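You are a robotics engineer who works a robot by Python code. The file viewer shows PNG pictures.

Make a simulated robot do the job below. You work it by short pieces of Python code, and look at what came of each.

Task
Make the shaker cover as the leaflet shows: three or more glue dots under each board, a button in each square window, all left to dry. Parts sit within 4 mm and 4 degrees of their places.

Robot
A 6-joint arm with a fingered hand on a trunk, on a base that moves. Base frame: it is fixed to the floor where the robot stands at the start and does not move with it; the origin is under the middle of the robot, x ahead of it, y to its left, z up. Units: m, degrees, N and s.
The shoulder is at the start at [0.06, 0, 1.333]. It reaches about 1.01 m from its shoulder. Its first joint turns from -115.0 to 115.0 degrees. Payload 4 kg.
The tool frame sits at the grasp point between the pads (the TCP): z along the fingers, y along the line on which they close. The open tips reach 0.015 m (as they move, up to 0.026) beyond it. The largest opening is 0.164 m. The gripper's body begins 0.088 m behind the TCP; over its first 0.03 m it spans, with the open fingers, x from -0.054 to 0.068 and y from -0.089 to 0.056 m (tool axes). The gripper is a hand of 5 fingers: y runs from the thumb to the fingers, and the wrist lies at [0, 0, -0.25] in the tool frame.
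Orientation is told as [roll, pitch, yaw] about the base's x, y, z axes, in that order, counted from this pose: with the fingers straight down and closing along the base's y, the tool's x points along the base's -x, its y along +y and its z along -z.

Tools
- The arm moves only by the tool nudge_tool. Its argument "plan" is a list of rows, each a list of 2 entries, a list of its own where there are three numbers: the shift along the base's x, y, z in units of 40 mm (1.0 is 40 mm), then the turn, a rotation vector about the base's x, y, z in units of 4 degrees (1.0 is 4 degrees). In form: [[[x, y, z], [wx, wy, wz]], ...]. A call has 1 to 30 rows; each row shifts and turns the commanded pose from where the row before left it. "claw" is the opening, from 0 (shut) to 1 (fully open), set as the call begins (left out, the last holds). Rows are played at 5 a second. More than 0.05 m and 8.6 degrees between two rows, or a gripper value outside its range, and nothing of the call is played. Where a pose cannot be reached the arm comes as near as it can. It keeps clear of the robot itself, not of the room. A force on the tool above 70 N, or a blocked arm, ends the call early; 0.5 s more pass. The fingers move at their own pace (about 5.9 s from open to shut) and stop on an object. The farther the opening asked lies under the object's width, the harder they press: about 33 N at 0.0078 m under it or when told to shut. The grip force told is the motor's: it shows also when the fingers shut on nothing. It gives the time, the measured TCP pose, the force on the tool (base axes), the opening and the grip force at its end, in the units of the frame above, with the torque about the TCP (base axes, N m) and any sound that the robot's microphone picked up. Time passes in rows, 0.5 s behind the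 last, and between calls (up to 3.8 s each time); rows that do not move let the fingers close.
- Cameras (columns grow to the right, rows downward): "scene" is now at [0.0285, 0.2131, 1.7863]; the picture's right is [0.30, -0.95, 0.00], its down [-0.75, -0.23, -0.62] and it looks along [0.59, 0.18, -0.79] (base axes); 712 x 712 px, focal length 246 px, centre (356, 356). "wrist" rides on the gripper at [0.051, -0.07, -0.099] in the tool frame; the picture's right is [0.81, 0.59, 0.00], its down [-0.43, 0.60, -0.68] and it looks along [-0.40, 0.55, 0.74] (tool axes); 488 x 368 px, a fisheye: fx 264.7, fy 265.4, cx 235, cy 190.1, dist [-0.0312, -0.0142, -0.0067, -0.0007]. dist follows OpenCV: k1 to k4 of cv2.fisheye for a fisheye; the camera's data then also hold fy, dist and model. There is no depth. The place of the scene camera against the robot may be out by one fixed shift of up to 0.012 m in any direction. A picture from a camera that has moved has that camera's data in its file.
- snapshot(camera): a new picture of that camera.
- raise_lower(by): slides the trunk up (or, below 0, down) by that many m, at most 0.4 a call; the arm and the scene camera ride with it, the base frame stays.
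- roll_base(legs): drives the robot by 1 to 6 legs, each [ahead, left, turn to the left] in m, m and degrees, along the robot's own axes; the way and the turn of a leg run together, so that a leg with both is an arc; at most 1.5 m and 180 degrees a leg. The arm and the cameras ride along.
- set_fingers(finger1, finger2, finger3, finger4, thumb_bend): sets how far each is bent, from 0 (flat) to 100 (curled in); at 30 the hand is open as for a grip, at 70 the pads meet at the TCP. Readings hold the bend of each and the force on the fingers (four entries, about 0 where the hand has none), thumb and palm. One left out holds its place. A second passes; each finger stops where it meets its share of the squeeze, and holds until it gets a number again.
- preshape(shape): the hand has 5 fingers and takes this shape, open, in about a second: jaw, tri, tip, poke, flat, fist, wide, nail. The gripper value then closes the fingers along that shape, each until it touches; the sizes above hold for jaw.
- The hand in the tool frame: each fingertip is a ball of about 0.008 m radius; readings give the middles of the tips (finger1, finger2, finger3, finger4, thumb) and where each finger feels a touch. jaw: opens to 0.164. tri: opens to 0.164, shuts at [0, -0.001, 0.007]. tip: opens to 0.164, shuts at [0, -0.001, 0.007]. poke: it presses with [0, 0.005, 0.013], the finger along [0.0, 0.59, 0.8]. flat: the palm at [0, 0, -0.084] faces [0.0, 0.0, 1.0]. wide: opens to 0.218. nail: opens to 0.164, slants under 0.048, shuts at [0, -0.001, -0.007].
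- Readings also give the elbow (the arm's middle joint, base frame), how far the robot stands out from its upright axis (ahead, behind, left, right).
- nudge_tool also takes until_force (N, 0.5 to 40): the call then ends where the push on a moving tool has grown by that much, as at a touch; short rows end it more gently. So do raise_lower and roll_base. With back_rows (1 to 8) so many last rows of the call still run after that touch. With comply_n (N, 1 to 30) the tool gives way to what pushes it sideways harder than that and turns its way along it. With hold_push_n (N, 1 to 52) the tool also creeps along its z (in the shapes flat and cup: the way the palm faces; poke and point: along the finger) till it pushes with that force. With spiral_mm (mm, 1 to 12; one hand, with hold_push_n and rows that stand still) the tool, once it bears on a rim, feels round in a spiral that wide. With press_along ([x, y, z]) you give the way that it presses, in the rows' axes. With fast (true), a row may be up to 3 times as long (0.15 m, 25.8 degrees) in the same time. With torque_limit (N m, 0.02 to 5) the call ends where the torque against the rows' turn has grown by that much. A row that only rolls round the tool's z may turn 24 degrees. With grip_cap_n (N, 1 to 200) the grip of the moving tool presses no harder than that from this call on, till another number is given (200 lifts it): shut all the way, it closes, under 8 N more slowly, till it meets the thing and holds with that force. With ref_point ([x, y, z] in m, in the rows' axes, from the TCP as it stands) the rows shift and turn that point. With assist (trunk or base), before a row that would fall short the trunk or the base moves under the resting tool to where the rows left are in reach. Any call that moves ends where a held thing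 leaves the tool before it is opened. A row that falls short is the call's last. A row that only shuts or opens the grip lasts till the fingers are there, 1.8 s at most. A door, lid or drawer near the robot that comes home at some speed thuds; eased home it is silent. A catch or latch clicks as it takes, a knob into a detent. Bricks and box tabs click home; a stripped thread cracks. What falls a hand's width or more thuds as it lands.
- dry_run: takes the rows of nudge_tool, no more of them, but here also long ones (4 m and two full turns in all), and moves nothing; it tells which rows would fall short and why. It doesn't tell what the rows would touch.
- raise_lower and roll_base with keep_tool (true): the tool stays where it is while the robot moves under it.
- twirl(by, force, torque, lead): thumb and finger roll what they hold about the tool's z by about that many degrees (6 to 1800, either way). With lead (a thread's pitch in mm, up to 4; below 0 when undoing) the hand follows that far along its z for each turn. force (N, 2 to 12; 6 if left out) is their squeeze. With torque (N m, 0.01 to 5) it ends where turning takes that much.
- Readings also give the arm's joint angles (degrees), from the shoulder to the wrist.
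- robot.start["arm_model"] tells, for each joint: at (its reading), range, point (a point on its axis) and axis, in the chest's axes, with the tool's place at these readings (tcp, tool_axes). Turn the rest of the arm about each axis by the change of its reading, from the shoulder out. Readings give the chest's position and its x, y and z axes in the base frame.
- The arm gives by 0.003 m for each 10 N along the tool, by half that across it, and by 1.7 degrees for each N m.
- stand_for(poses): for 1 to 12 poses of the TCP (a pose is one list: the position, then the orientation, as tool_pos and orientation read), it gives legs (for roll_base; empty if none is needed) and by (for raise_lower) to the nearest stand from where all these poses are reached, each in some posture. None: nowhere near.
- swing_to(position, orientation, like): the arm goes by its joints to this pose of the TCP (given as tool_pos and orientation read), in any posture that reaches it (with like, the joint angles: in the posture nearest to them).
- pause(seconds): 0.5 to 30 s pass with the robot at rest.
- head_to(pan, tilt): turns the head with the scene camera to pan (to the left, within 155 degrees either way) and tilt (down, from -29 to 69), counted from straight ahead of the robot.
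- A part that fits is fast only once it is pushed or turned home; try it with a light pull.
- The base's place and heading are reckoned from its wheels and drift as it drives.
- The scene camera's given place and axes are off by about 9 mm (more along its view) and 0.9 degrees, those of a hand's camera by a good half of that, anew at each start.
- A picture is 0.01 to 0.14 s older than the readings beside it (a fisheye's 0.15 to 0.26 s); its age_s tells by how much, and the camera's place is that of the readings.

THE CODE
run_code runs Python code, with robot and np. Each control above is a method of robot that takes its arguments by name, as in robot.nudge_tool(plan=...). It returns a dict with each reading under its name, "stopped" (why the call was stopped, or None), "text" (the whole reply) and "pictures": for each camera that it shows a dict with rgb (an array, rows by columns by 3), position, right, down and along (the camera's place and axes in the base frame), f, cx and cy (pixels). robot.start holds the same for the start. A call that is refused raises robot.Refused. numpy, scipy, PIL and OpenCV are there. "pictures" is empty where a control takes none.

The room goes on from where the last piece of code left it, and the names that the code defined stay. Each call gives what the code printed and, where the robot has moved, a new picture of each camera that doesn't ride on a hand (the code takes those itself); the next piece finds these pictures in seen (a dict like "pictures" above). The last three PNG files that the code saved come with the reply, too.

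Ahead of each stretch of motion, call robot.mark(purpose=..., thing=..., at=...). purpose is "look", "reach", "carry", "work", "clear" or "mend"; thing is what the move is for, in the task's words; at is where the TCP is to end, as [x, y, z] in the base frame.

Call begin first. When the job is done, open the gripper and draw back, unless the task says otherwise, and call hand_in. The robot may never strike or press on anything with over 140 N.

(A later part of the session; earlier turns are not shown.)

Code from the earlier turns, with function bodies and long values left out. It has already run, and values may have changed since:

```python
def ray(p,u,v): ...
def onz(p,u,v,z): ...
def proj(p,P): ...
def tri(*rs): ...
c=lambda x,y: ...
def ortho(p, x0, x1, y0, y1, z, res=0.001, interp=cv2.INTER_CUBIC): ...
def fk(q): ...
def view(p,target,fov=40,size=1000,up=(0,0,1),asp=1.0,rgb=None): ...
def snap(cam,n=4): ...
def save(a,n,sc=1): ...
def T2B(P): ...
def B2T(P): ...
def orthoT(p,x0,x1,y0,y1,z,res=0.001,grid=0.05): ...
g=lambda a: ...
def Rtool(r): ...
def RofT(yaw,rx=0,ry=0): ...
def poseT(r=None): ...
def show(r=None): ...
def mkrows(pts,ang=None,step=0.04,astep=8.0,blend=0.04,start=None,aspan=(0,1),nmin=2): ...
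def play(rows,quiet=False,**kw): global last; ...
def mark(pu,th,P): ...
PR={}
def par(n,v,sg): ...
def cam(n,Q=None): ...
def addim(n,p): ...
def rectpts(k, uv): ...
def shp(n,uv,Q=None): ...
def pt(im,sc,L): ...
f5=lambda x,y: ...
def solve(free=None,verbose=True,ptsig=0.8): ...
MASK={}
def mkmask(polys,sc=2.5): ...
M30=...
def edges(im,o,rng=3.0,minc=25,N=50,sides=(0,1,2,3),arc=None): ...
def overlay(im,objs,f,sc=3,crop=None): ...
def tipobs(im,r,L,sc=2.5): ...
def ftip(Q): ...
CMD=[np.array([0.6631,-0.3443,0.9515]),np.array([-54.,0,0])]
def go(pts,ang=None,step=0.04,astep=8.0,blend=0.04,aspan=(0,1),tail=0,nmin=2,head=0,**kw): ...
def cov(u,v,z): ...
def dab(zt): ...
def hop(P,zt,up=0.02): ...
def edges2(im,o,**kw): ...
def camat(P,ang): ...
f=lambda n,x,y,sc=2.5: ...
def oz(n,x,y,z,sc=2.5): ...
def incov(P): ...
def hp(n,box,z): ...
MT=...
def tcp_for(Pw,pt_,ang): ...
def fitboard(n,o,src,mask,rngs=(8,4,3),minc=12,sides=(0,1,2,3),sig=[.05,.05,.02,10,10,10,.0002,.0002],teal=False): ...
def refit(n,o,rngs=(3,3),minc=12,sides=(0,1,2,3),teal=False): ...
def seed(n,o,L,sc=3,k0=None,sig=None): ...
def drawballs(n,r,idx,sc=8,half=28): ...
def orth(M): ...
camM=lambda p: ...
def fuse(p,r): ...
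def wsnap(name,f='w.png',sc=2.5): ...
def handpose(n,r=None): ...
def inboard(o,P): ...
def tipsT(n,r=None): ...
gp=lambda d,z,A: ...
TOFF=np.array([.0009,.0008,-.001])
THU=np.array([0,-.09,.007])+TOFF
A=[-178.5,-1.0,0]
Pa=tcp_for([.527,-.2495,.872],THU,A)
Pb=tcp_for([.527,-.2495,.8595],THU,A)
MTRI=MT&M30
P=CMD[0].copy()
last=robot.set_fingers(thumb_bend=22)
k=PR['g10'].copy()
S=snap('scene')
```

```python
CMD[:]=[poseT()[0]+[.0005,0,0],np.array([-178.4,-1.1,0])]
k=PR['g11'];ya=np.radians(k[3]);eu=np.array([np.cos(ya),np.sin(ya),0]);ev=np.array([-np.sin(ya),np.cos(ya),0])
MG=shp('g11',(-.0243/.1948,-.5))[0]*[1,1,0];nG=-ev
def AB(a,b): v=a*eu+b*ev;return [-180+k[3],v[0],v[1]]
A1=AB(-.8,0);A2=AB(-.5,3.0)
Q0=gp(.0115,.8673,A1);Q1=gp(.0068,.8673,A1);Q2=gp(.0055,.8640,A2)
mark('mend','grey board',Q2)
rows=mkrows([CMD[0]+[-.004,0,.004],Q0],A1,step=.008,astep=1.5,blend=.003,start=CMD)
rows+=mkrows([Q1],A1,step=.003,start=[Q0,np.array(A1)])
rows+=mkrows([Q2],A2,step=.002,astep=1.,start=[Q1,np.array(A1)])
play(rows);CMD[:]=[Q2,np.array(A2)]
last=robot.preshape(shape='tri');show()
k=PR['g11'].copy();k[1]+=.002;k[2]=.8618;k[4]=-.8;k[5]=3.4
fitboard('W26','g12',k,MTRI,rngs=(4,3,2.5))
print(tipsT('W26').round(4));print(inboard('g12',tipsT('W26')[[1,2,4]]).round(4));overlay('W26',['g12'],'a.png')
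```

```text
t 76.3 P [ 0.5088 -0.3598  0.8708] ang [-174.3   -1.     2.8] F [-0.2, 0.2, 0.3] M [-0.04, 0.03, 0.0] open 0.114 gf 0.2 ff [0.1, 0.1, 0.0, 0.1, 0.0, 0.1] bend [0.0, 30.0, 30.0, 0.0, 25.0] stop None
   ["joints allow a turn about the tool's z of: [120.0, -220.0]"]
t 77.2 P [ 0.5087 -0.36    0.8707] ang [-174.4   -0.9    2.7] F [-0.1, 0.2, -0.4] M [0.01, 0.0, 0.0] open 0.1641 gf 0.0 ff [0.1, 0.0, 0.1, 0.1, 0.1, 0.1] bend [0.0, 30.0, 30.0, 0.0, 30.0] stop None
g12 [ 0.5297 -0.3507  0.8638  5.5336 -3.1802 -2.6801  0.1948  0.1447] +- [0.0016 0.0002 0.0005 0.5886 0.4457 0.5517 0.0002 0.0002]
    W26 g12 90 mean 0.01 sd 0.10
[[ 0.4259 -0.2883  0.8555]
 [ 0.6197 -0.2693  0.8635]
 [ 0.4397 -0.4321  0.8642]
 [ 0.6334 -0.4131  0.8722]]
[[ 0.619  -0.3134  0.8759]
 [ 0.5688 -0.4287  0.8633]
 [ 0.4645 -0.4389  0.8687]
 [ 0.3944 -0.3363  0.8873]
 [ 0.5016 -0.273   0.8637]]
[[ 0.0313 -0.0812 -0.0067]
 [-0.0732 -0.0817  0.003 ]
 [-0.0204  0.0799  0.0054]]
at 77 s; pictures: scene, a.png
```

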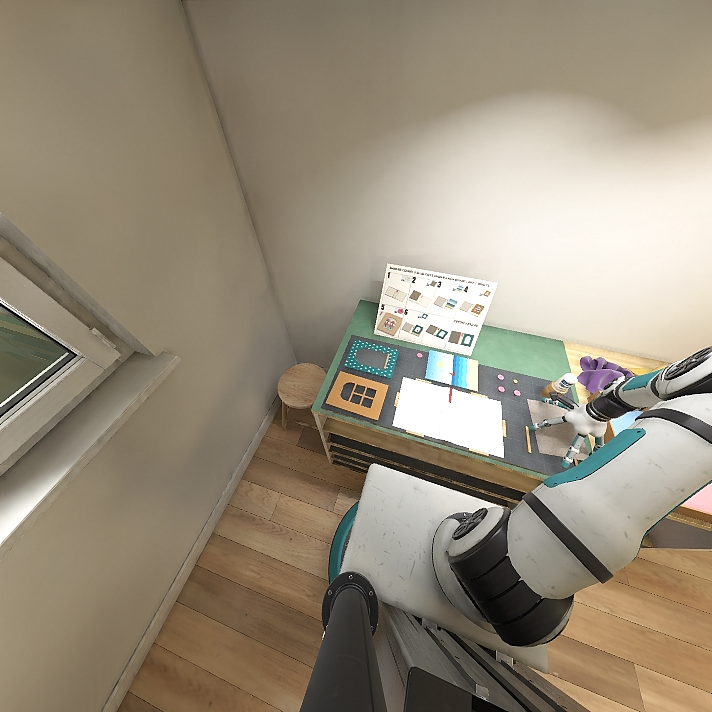

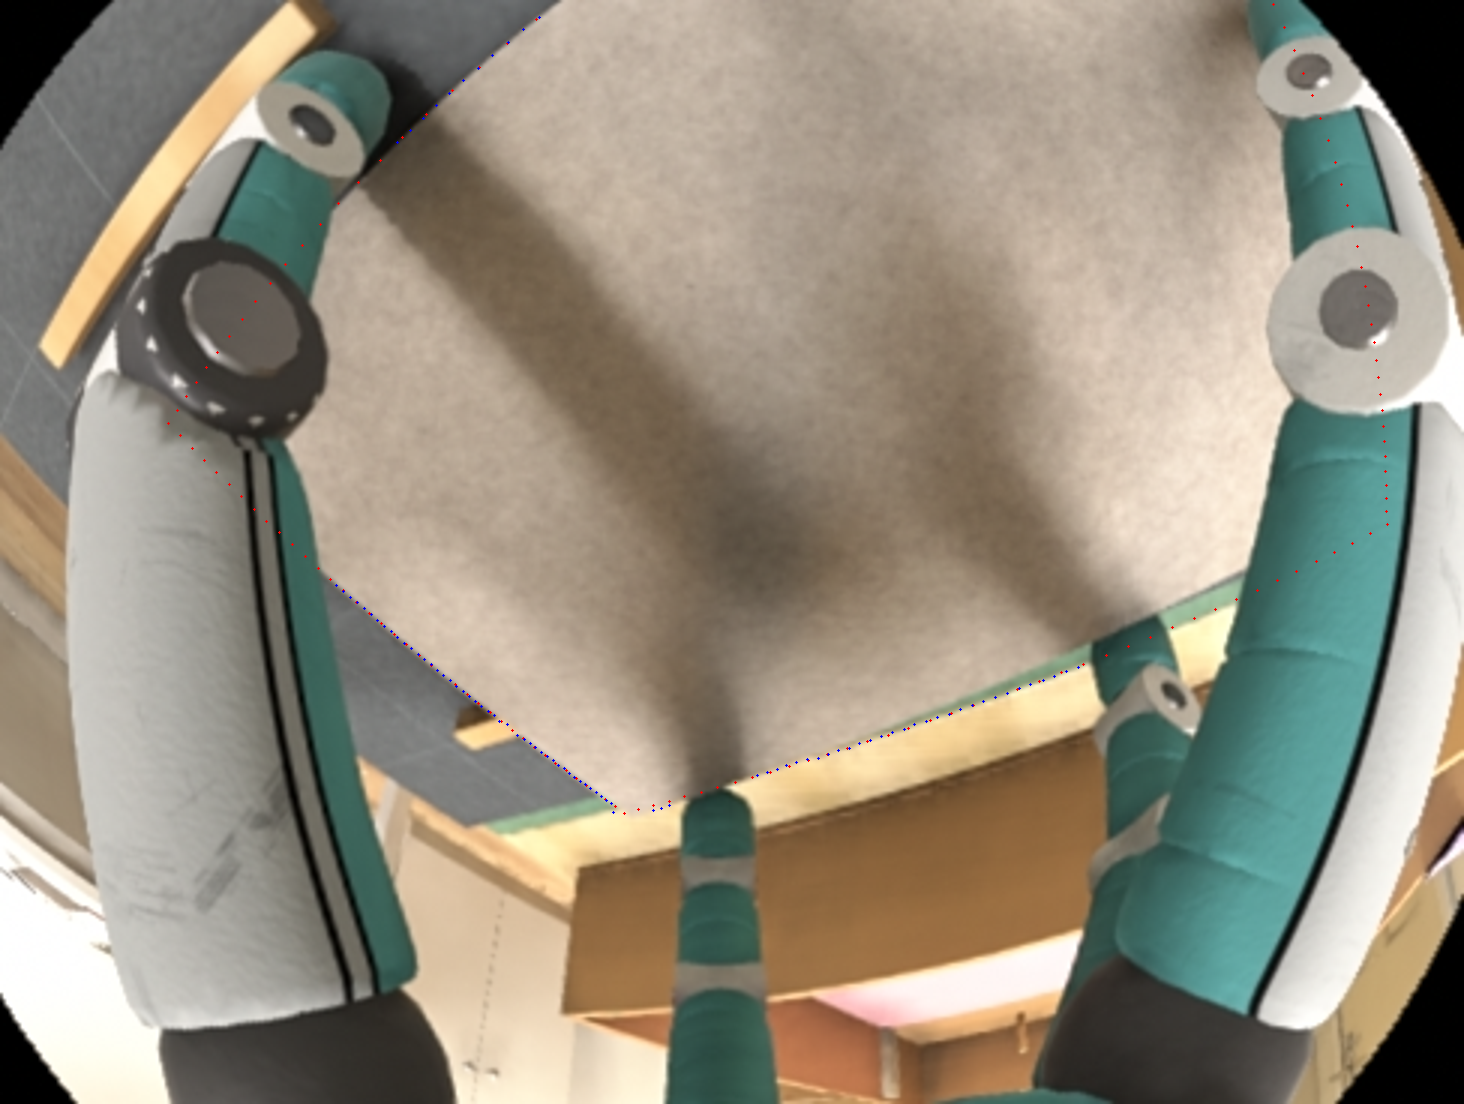

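```python
seed('W26','g12',[(1,(556,3)),(1,(432,108)),(1,(370,172)),(2,(335,585)),(2,(450,681)),(2,(580,781)),(3,(770,772)),(3,(950,705)),(3,(1085,644)),(3,(1170,606)),(3,(1240,572))])
refit('W26','g12',(1.5,1.5))
print(inboard('g12',tipsT('W26')).round(4));overlay('W26',['g12'],'a.png')
```

```text
seed [ 0.5311 -0.3502  0.861   6.2767 -3.8347 -0.2278  0.1948  0.1447] [ 0.2 -0.6  0.4 -0.1  0.2 -0.1 -0.   0.7 -1.2 -0.1  0.6]
g12 [ 0.5319 -0.3502  0.8609  5.8801 -3.7816  0.0592  0.1948  0.1447] +- [0.0018 0.0002 0.0006 0.6903 0.5447 0.6421 0.0002 0.0002]
    W26 g12 79 mean 0.01 sd 0.09
[[ 0.4276 -0.2883  0.8569]
 [ 0.6214 -0.2684  0.8554]
 [ 0.4424 -0.4319  0.8664]
 [ 0.6362 -0.412   0.8649]]
[[ 0.0903  0.0266  0.0175]
 [ 0.0287 -0.0819 -0.0028]
 [-0.0761 -0.0817  0.0018]
 [-0.1356  0.0261  0.0271]
 [-0.0223  0.0795  0.0078]]
at 77 s; pictures: a.png
```

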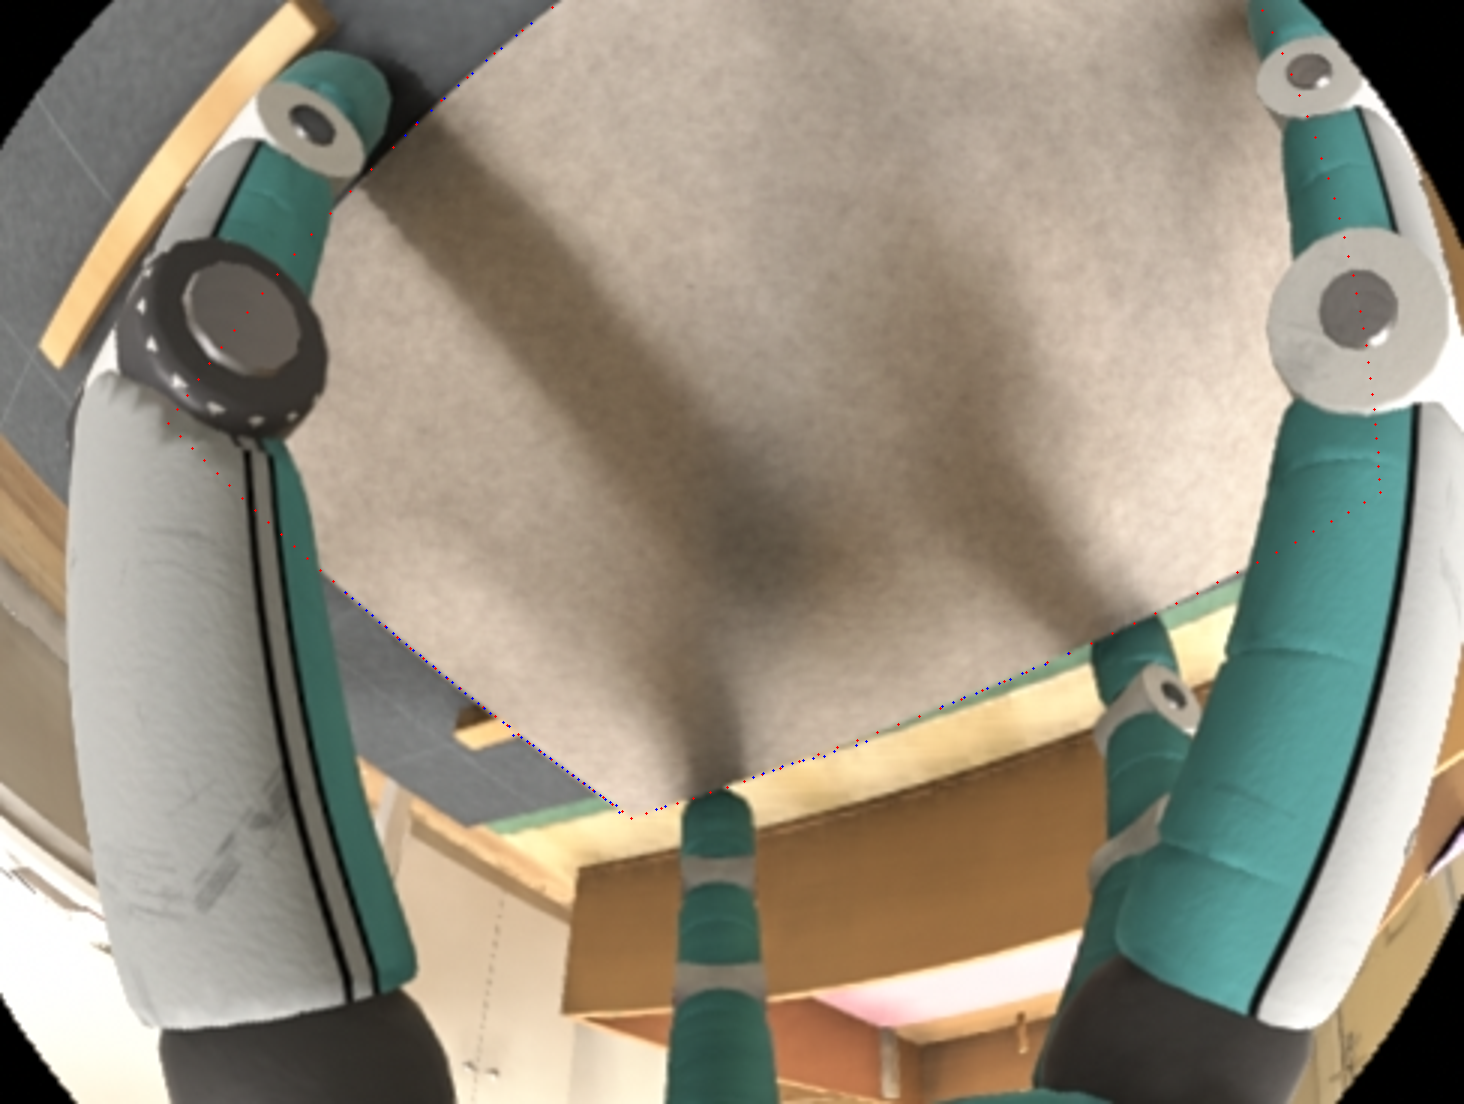

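```python
A=CMD[1]+[.2,.65,.1]
go([CMD[0]+[0,.0003,-.0012]],A,step=.002,grip_cap_n=9)
last=robot.set_fingers(finger1=24,thumb_bend=24);show();print(last['fingertips'])
W27=wsnap('W27',sc=3)
```

```text
t 77.8 P [ 0.5089 -0.36    0.8704] ang [-173.8   -0.6    2.9] F [-0.4, -0.3, -0.8] M [0.0, 0.03, -0.01] open 0.1641 gf 0.1 ff [0.0, 0.0, 0.0, 0.0, 0.0, 0.0] bend [0.0, 30.0, 30.0, 0.0, 30.0] stop None
   ["joints allow a turn about the tool's z of: [120.0, -220.0]"]
t 79.1 P [ 0.5093 -0.3597  0.8709] ang [-173.8   -0.7    2.8] F [0.3, -0.3, 0.2] M [0.01, -0.04, -0.01] open 0.1056 gf 0.4 ff [0.0, 0.0, 0.0, 0.0, 0.0, 0.0] bend [18.0, 30.0, 30.0, 0.0, 27.0] stop None
   ['mean force: [0.56, -1.38, -0.65]']
[[0.0991, -0.0328, -0.0002], [0.0522, 0.0731, 0.0067], [-0.0527, 0.073, 0.0064], [-0.1133, -0.0358, -0.0106], [-0.0002, -0.1018, 0.0016]]
at 79 s; pictures: scene, w.png
```

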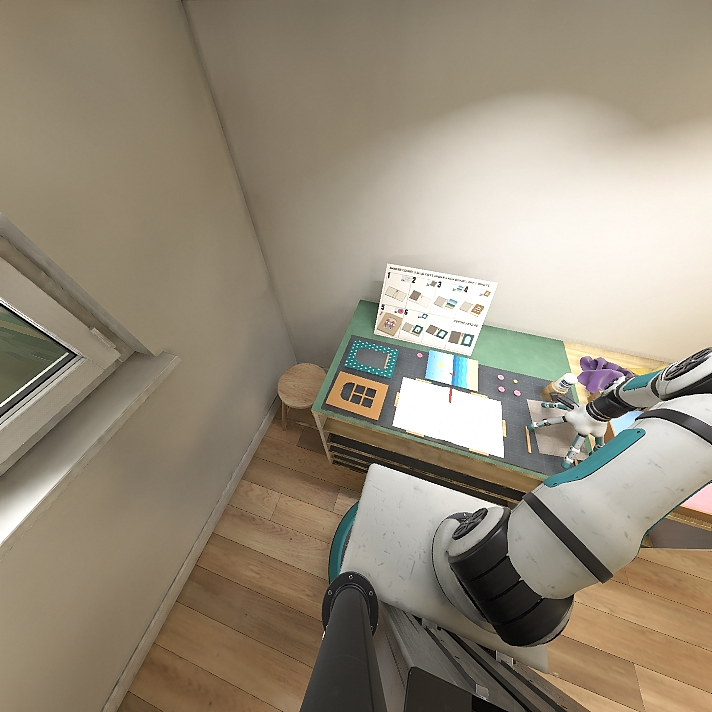

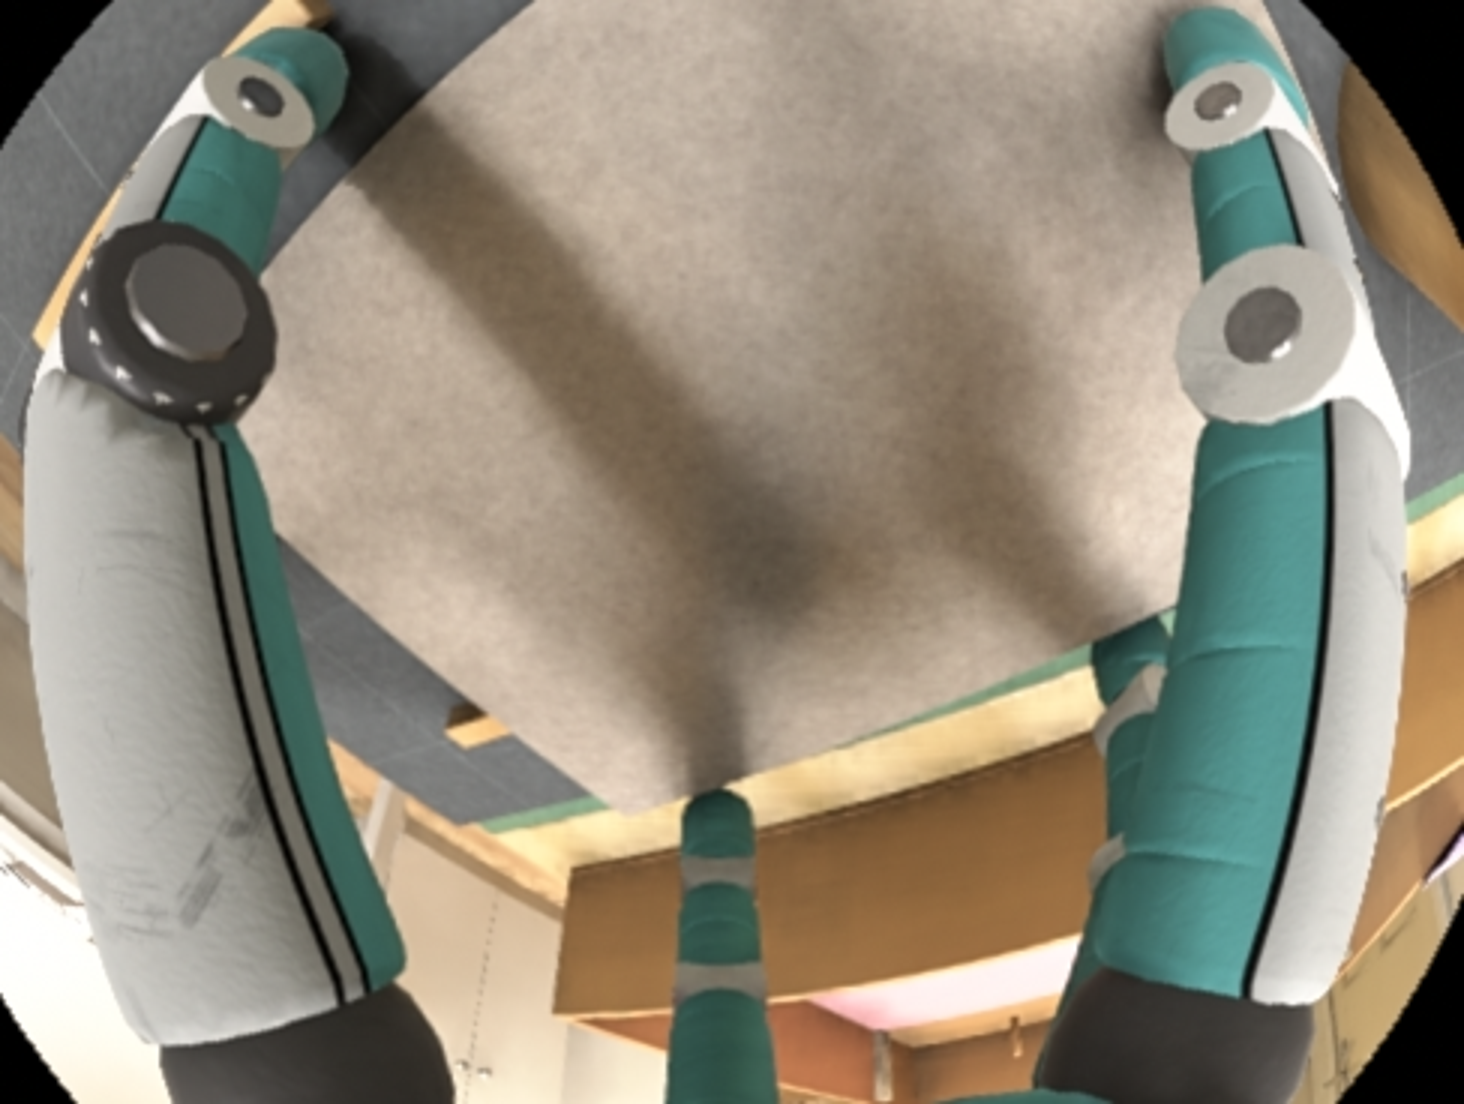

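```python
last=robot.set_fingers(finger1=31);show();print(last['fingertips'])
m=MT.copy();m[0:140,385:]=0;m[140:260,375:]=0;m[5:50,60:122]=0
k=PR['g12'].copy();k[2]=.8618;k[4]=-1.5;k[5]=2.4
fitboard('W28','g13',k,m,rngs=(3,2,2))
print(tipsT('W28').round(4));print(inboard('g13',tipsT('W28')).round(4));overlay('W28',['g13'],'a.png')
```

```text
t 80.1 P [ 0.5091 -0.3593  0.8724] ang [-173.8   -0.4    2.7] F [1.4, 0.9, 1.1] M [0.1, -0.16, 0.02] open 0.0989 gf 1.1 ff [1.6, 0.0, 0.0, 0.1, 0.0, 0.0] bend [26.0, 30.0, 30.0, 0.0, 25.0] stop None
   ['mean force: [-0.05, 0.17, 0.5]', 'touch: [[0.0905, -0.0291, 0.0102], -, -, -, -]']
[[0.0907, -0.0287, 0.0038], [0.0522, 0.0731, 0.0067], [-0.0527, 0.073, 0.0064], [-0.1133, -0.0358, -0.0106], [0.0, -0.0974, 0.0023]]
g13 [ 0.5312 -0.3491  0.8651  6.0729  0.0282  1.7139  0.1948  0.1447] +- [0.0008 0.0002 0.0004 0.2649 0.2679 0.3085 0.0002 0.0002]
    W28 g13 89 mean 0.00 sd 0.13
[[ 0.4267 -0.2875  0.8683]
 [ 0.6203 -0.2669  0.8625]
 [ 0.442  -0.4314  0.8677]
 [ 0.6356 -0.4108  0.862 ]]
[[ 0.597  -0.3218  0.8643]
 [ 0.5696 -0.4272  0.8634]
 [ 0.4654 -0.4383  0.8687]
 [ 0.3943 -0.3366  0.8884]
 [ 0.4996 -0.2632  0.87  ]]
[[ 0.0683  0.0202  0.0011]
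 [ 0.03   -0.0816 -0.0005]
 [-0.0749 -0.0817  0.0017]
 [-0.1354  0.0271  0.0192]
 [-0.0225  0.0888  0.0039]]
at 80 s; pictures: scene, a.png
```

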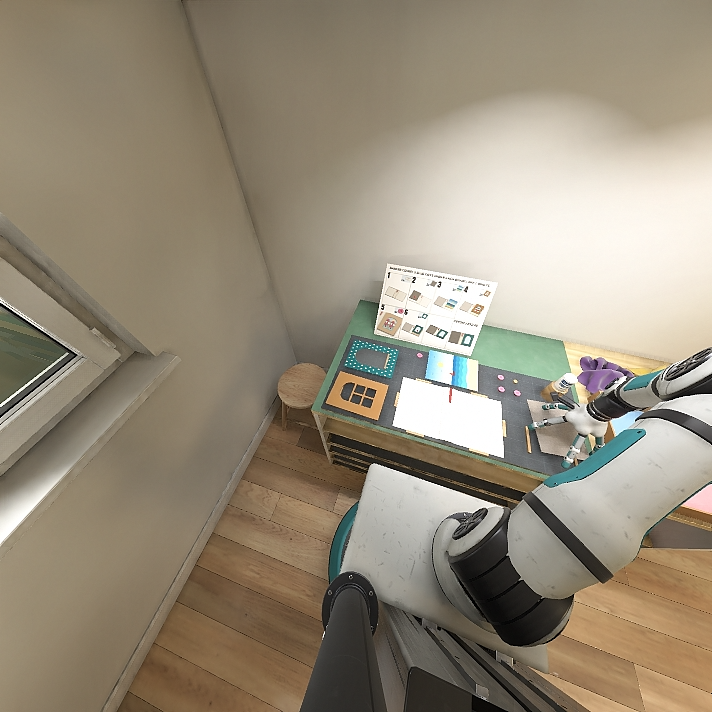

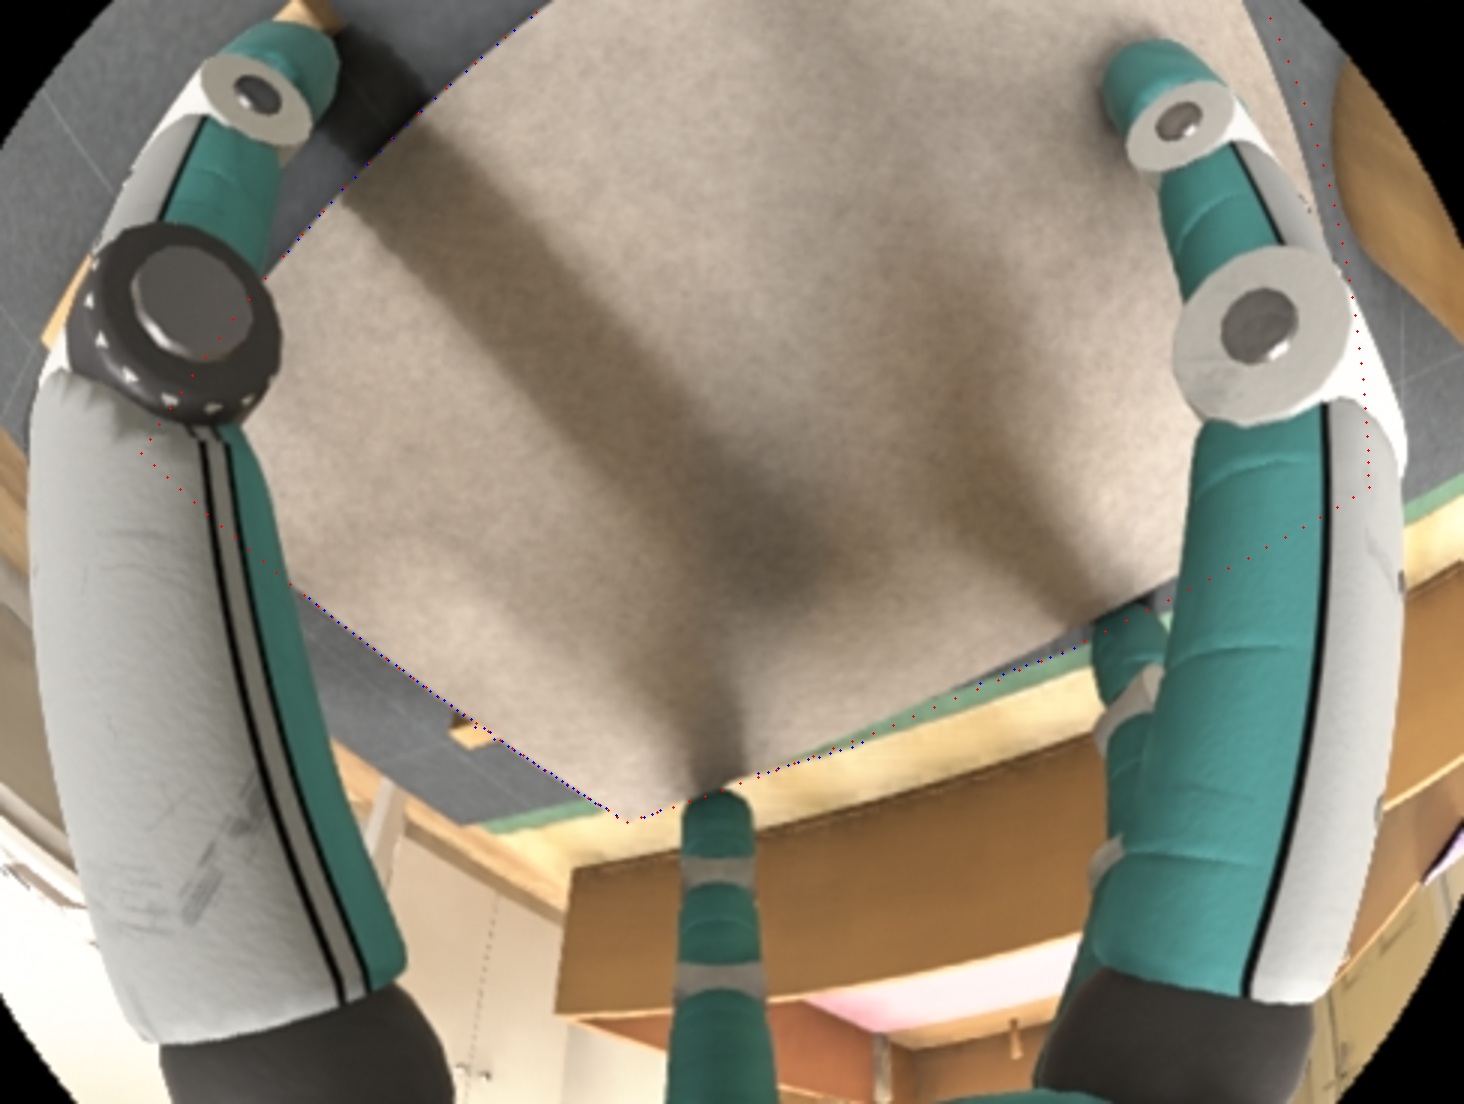

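```python
seed('W28','g13',[(1,(548,3)),(1,(420,113)),(1,(340,191)),(1,(275,268)),(2,(305,596)),(2,(450,705)),(2,(580,792)),(3,(760,774)),(3,(950,690)),(3,(1085,621)),(3,(1170,578)),(0,(1243,3)),(0,(1280,92)),(0,(1307,175))])
MASK['W28'][4:55,408:440]=np.fromfunction(lambda i,j:(j>i*.45),(51,32)).astype(np.uint8)
refit('W28','g13',(1.5,1.5))
print(tipsT('W28').round(4));print(inboard('g13',tipsT('W28')).round(4))
```

```text
seed [ 0.5314 -0.3487  0.8619  6.4629 -0.4397  3.8183  0.1948  0.1447] [-0.1  0.5 -0.9  0.3 -0.   0.   0.5  0.4  0.3 -0.9  0.7  0.6 -0.2 -0.6]
g13 [ 0.5312 -0.3488  0.862   6.3186 -0.3837  3.6221  0.1948  0.1447] +- [0.0004 0.0001 0.0002 0.1789 0.1561 0.2567 0.0002 0.0002]
    W28 g13 114 mean 0.01 sd 0.10
[[ 0.4266 -0.2875  0.8682]
 [ 0.6198 -0.2661  0.8558]
 [ 0.4425 -0.4314  0.8681]
 [ 0.6357 -0.41    0.8557]]
[[ 0.597  -0.3218  0.8643]
 [ 0.5696 -0.4272  0.8634]
 [ 0.4654 -0.4383  0.8687]
 [ 0.3943 -0.3366  0.8884]
 [ 0.4996 -0.2632  0.87  ]]
[[ 0.0681  0.0196  0.0067]
 [ 0.0294 -0.0822  0.0034]
 [-0.0755 -0.0818  0.002 ]
 [-0.1361  0.0272  0.0178]
 [-0.0224  0.0885  0.0066]]
at 80 s; pictures: none, as the robot has not moved
```

```python
mark('reach','grey board',CMD[0]+[0,0,-.0025])
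go([CMD[0]+[0,.0003,-.0025]],step=.002)
last=robot.set_fingers(thumb_bend=33);show();print(last['fingertips'])
m=MASK['W28'].copy();m[10:100,60:135]=0
fitboard('W29','g14',PR['g13'],m,rngs=(3,2,1.5))
print(tipsT('W29').round(4));print(inboard('g14',tipsT('W29')).round(4));overlay('W29',['g14'],'a.png')
```

```text
t 80.9 P [ 0.5107 -0.3581  0.8697] ang [-173.7   -0.5    2.3] F [-0.4, 0.5, 4.9] M [0.26, -0.31, 0.0] open 0.0988 gf 2.7 ff [4.3, 0.0, 0.0, 0.0, 0.1, 0.0] bend [26.0, 30.0, 30.0, 0.0, 20.0] stop None
   ['touch: [[0.0897, -0.0292, 0.0101], -, -, -, -]', "joints allow a turn about the tool's z of: [120.0, -220.0]"]
t 81.8 P [ 0.5107 -0.358   0.8695] ang [-173.7   -0.4    2.3] F [0.5, -0.2, 3.7] M [0.23, -0.28, 0.02] open 0.0992 gf 2.0 ff [3.9, 0.0, 0.0, 0.0, 0.1, 0.0] bend [26.0, 30.0, 30.0, 0.0, 20.0] stop None
   ['mean force: [0.05, -0.19, 4.32]', 'touch: [[0.0906, -0.0286, 0.0095], -, -, -, -]']
[[0.0906, -0.0291, 0.0038], [0.0522, 0.0731, 0.0067], [-0.0527, 0.073, 0.0064], [-0.1133, -0.0358, -0.0106], [-0.0003, -0.0988, 0.002]]
g14 [ 0.5316 -0.3492  0.8616  6.301  -0.4634  3.6046  0.1948  0.1447] +- [0.0004 0.0002 0.0002 0.2127 0.1622 0.2706 0.0002 0.0002]
    W29 g14 98 mean -0.00 sd 0.10
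[[ 0.427  -0.2879  0.8677]
 [ 0.6203 -0.2666  0.8553]
 [ 0.4429 -0.4318  0.8678]
 [ 0.6362 -0.4104  0.8555]]
[[ 0.5981 -0.3211  0.863 ]
 [ 0.5709 -0.4269  0.8618]
 [ 0.4667 -0.4382  0.8663]
 [ 0.3954 -0.3365  0.8856]
 [ 0.5003 -0.2617  0.8684]]
[[ 0.0689  0.0206  0.0059]
 [ 0.0304 -0.0816  0.002 ]
 [-0.0744 -0.0813 -0.0001]
 [-0.1353  0.0276  0.0155]
 [-0.0219  0.0904  0.0055]]
at 82 s; pictures: scene, a.png
```

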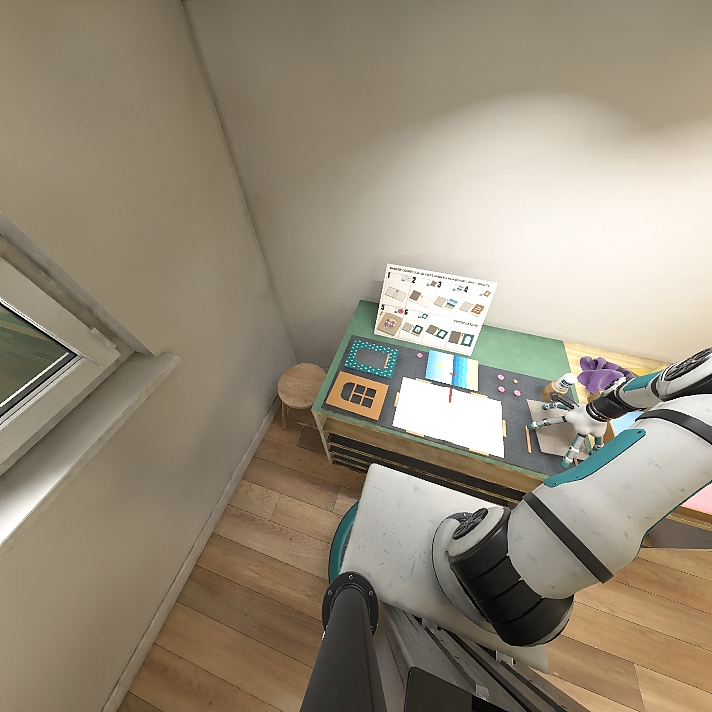

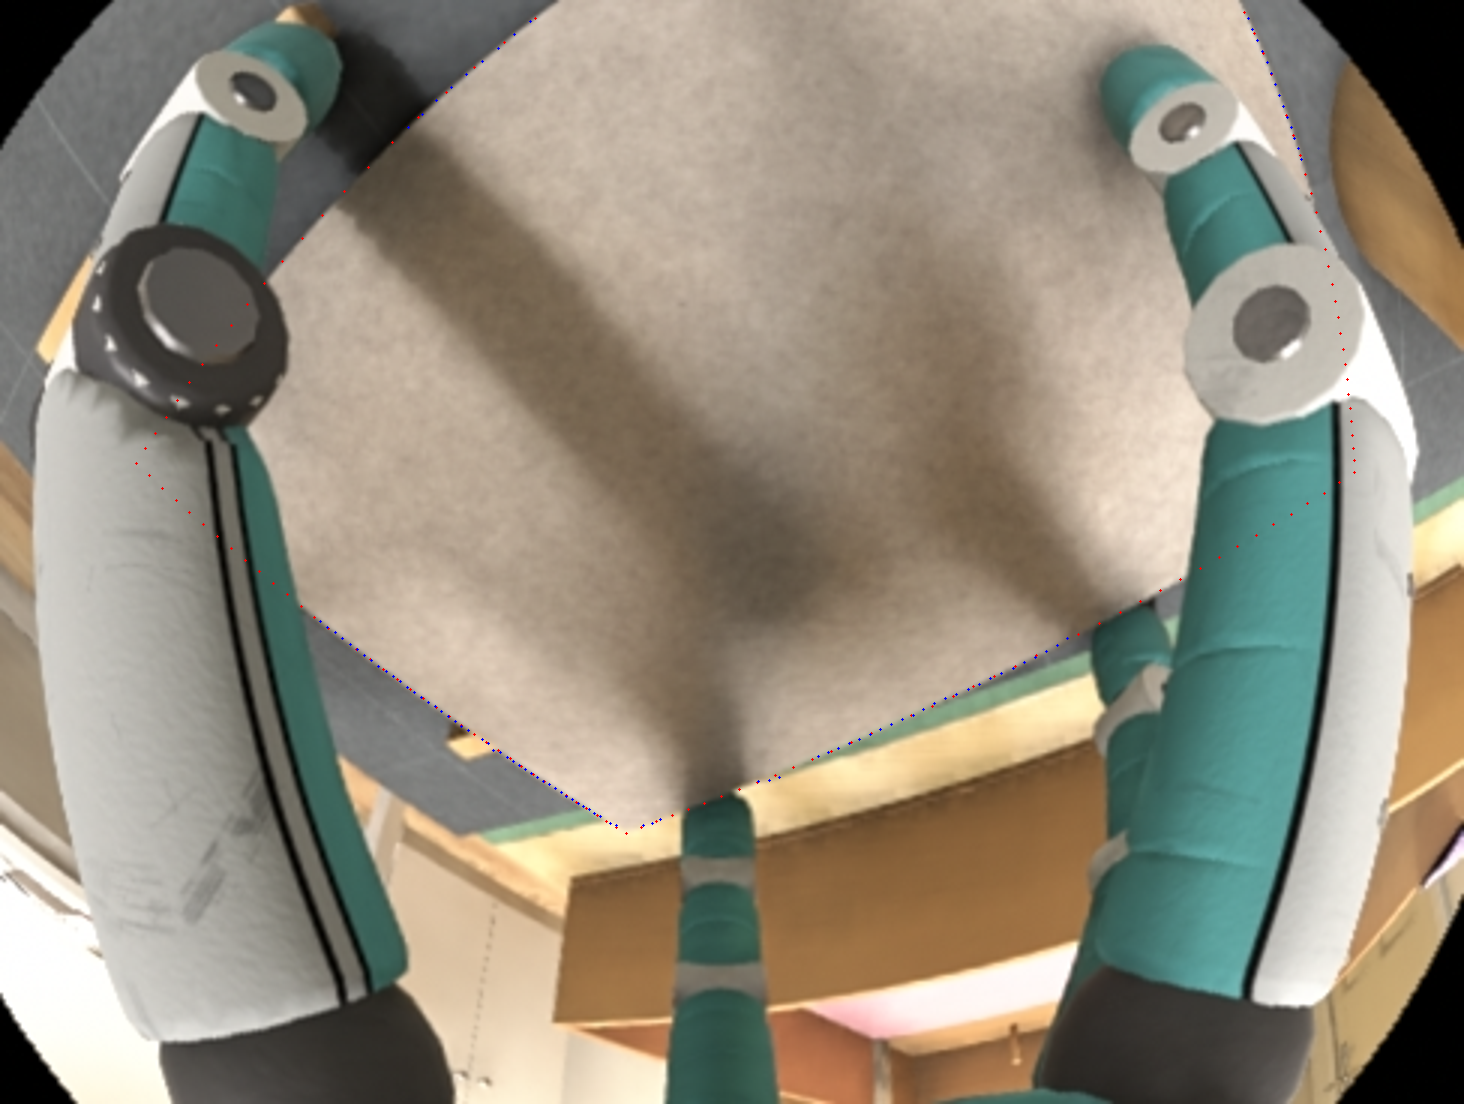

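```python
last=robot.set_fingers(thumb_bend=55);show();print(last['fingertips'])
m[10:100,60:145]=0
fitboard('W30','g15',PR['g14'],m,rngs=(3,2,1.5))
print(tipsT('W30').round(4));print(inboard('g15',tipsT('W30')).round(4));overlay('W30',['g15'],'a.png')
```

```text
t 82.9 P [ 0.51   -0.358   0.8709] ang [-173.8    0.4    2.7] F [-1.1, -0.1, 5.5] M [0.55, 0.0, 0.01] open 0.0957 gf 3.2 ff [1.5, 0.1, 0.3, 0.0, 4.4, 0.0] bend [27.0, 30.0, 30.0, 0.0, 30.0] stop None
   ['mean force: [-0.04, 0.66, 5.24]', 'touch: [[0.0894, -0.0283, 0.0106], -, [-0.0524, 0.0663, 0.0067], -, [0.0055, -0.1003, 0.0112]]']
[[0.0904, -0.0272, 0.0033], [0.0522, 0.0731, 0.0067], [-0.0527, 0.073, 0.0064], [-0.1133, -0.0358, -0.0106], [-0.0002, -0.0931, 0.0059]]
g15 [ 0.5314 -0.3489  0.8616  6.1188 -0.2966  3.7049  0.1948  0.1447] +- [0.0004 0.0002 0.0002 0.215  0.1686 0.272  0.0002 0.0002]
    W30 g15 95 mean -0.02 sd 0.12
[[ 0.4271 -0.2874  0.8681]
 [ 0.6204 -0.2666  0.8554]
 [ 0.4425 -0.4313  0.8678]
 [ 0.6358 -0.4105  0.8552]]
[[ 0.598  -0.3222  0.8644]
 [ 0.5707 -0.426   0.8616]
 [ 0.4665 -0.4373  0.8666]
 [ 0.3954 -0.3357  0.8875]
 [ 0.5009 -0.2665  0.8666]]
[[ 0.0687  0.0195  0.0072]
 [ 0.0308 -0.0808  0.0021]
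 [-0.0741 -0.0809  0.0003]
 [-0.1352  0.0277  0.0171]
 [-0.0219  0.0853  0.0034]]
at 83 s; pictures: scene, a.png
```

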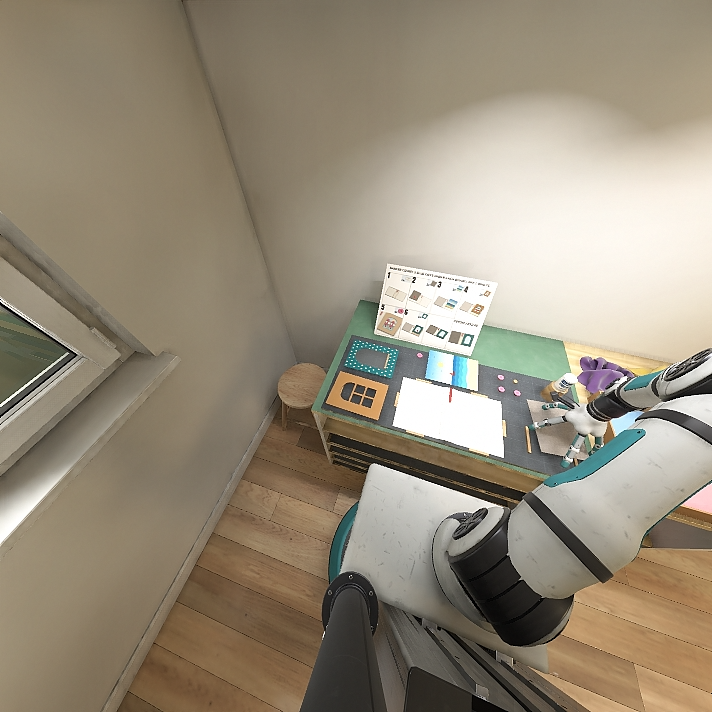

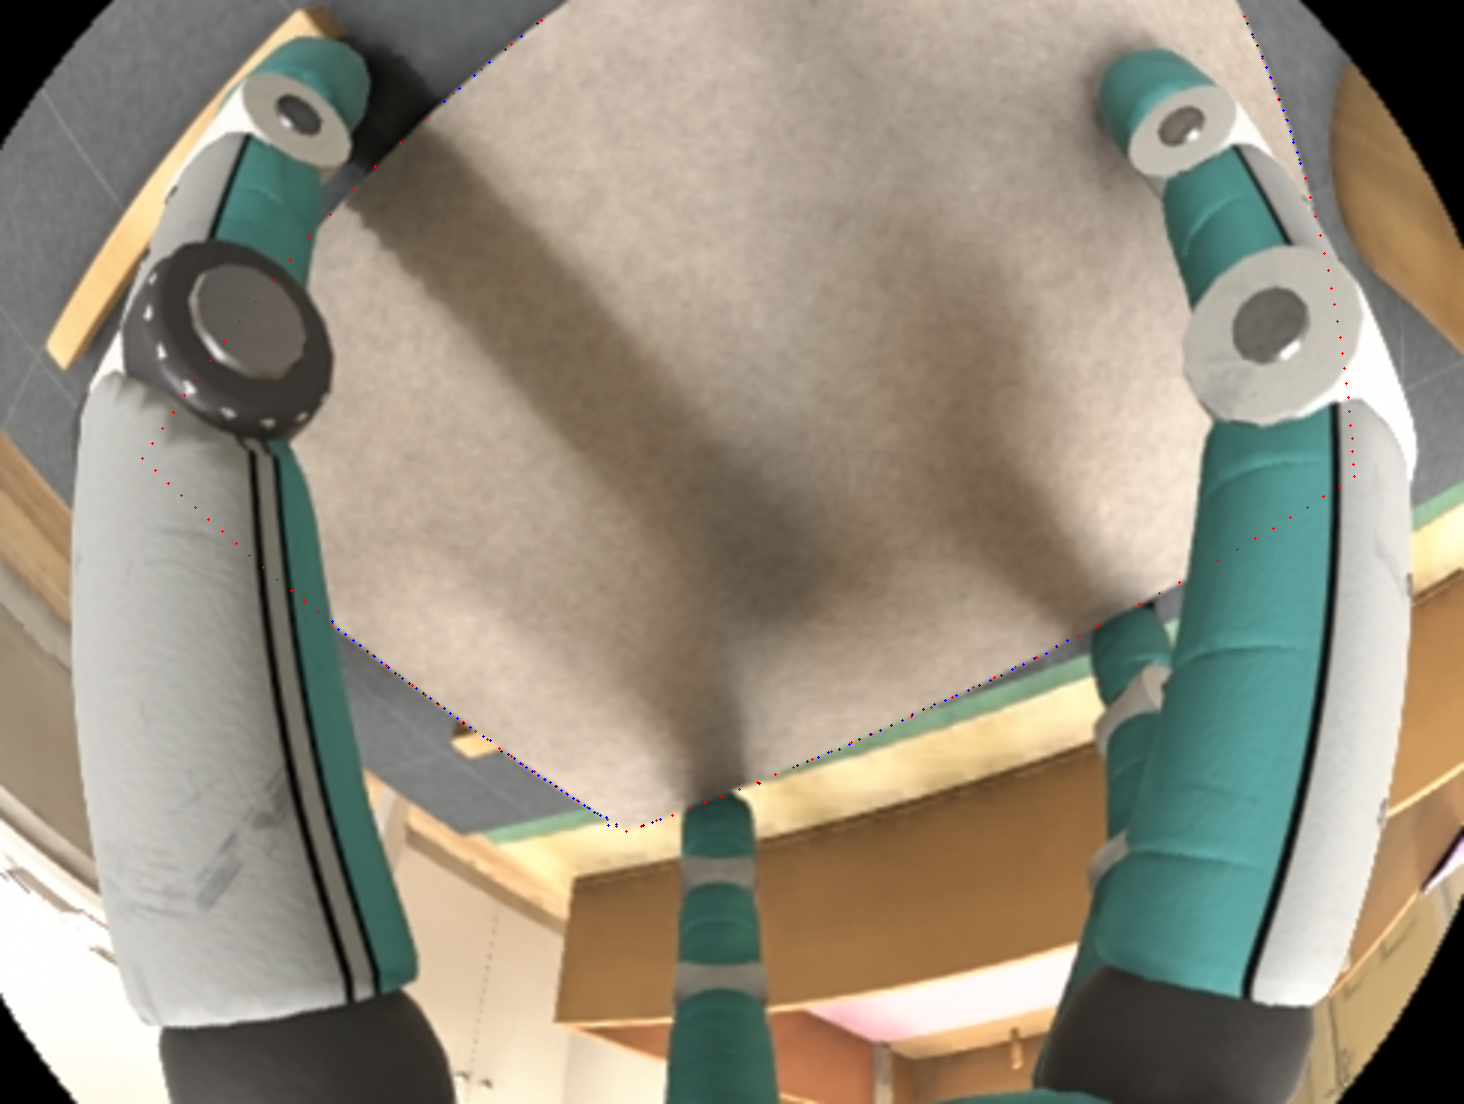

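```python
go([CMD[0]+[.0005,-.003,0.0003]],step=.0015,tail=2);print(last['fingertips'])
fitboard('W31','g16',PR['g15'],m,rngs=(4,2,1.5))
print(tipsT('W31').round(4));print(inboard('g16',tipsT('W31')).round(4));overlay('W31',['g16'],'a.png')
```

```text
t 84.1 P [ 0.5101 -0.3595  0.8701] ang [-173.8    0.6    2.5] F [0.5, 0.3, 1.5] M [0.08, -0.11, 0.0] open 0.0926 gf 0.8 ff [1.3, 0.1, 0.0, 0.1, 0.4, 0.0] bend [28.0, 30.0, 30.0, 0.0, 30.0] stop stopped in row 2: the held thing left the tool; the commanded pose is now the measured one
   ['touch: [[0.0889, -0.0286, 0.0112], -, -, -, -]', "joints allow a turn about the tool's z of: [120.0, -220.0]", 'stopped in row 2: the held thing left the tool; the commanded pose is now the measured one']
[[0.0888, -0.0295, 0.0036], [0.0522, 0.0731, 0.0067], [-0.0527, 0.073, 0.0064], [-0.1133, -0.0358, -0.0106], [0.0002, -0.088, 0.0077]]
g16 [ 0.5311 -0.3493  0.8613  6.2274 -0.8072  3.5899  0.1948  0.1447] +- [0.0004 0.0002 0.0002 0.2205 0.1797 0.2759 0.0002 0.0002]
    W31 g16 93 mean -0.02 sd 0.09
[[ 0.4266 -0.2879  0.867 ]
 [ 0.6199 -0.2668  0.8546]
 [ 0.4423 -0.4317  0.8681]
 [ 0.6356 -0.4107  0.8557]]
[[ 0.5959 -0.3221  0.8642]
 [ 0.5704 -0.428   0.861 ]
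 [ 0.4662 -0.4392  0.8655]
 [ 0.3951 -0.3378  0.8867]
 [ 0.5014 -0.2734  0.8646]]
[[ 0.067   0.02    0.0073]
 [ 0.0305 -0.0825  0.001 ]
 [-0.0743 -0.0824 -0.0011]
 [-0.1353  0.026   0.017 ]
 [-0.0215  0.0786  0.0025]]
at 84 s; pictures: scene, a.png
```

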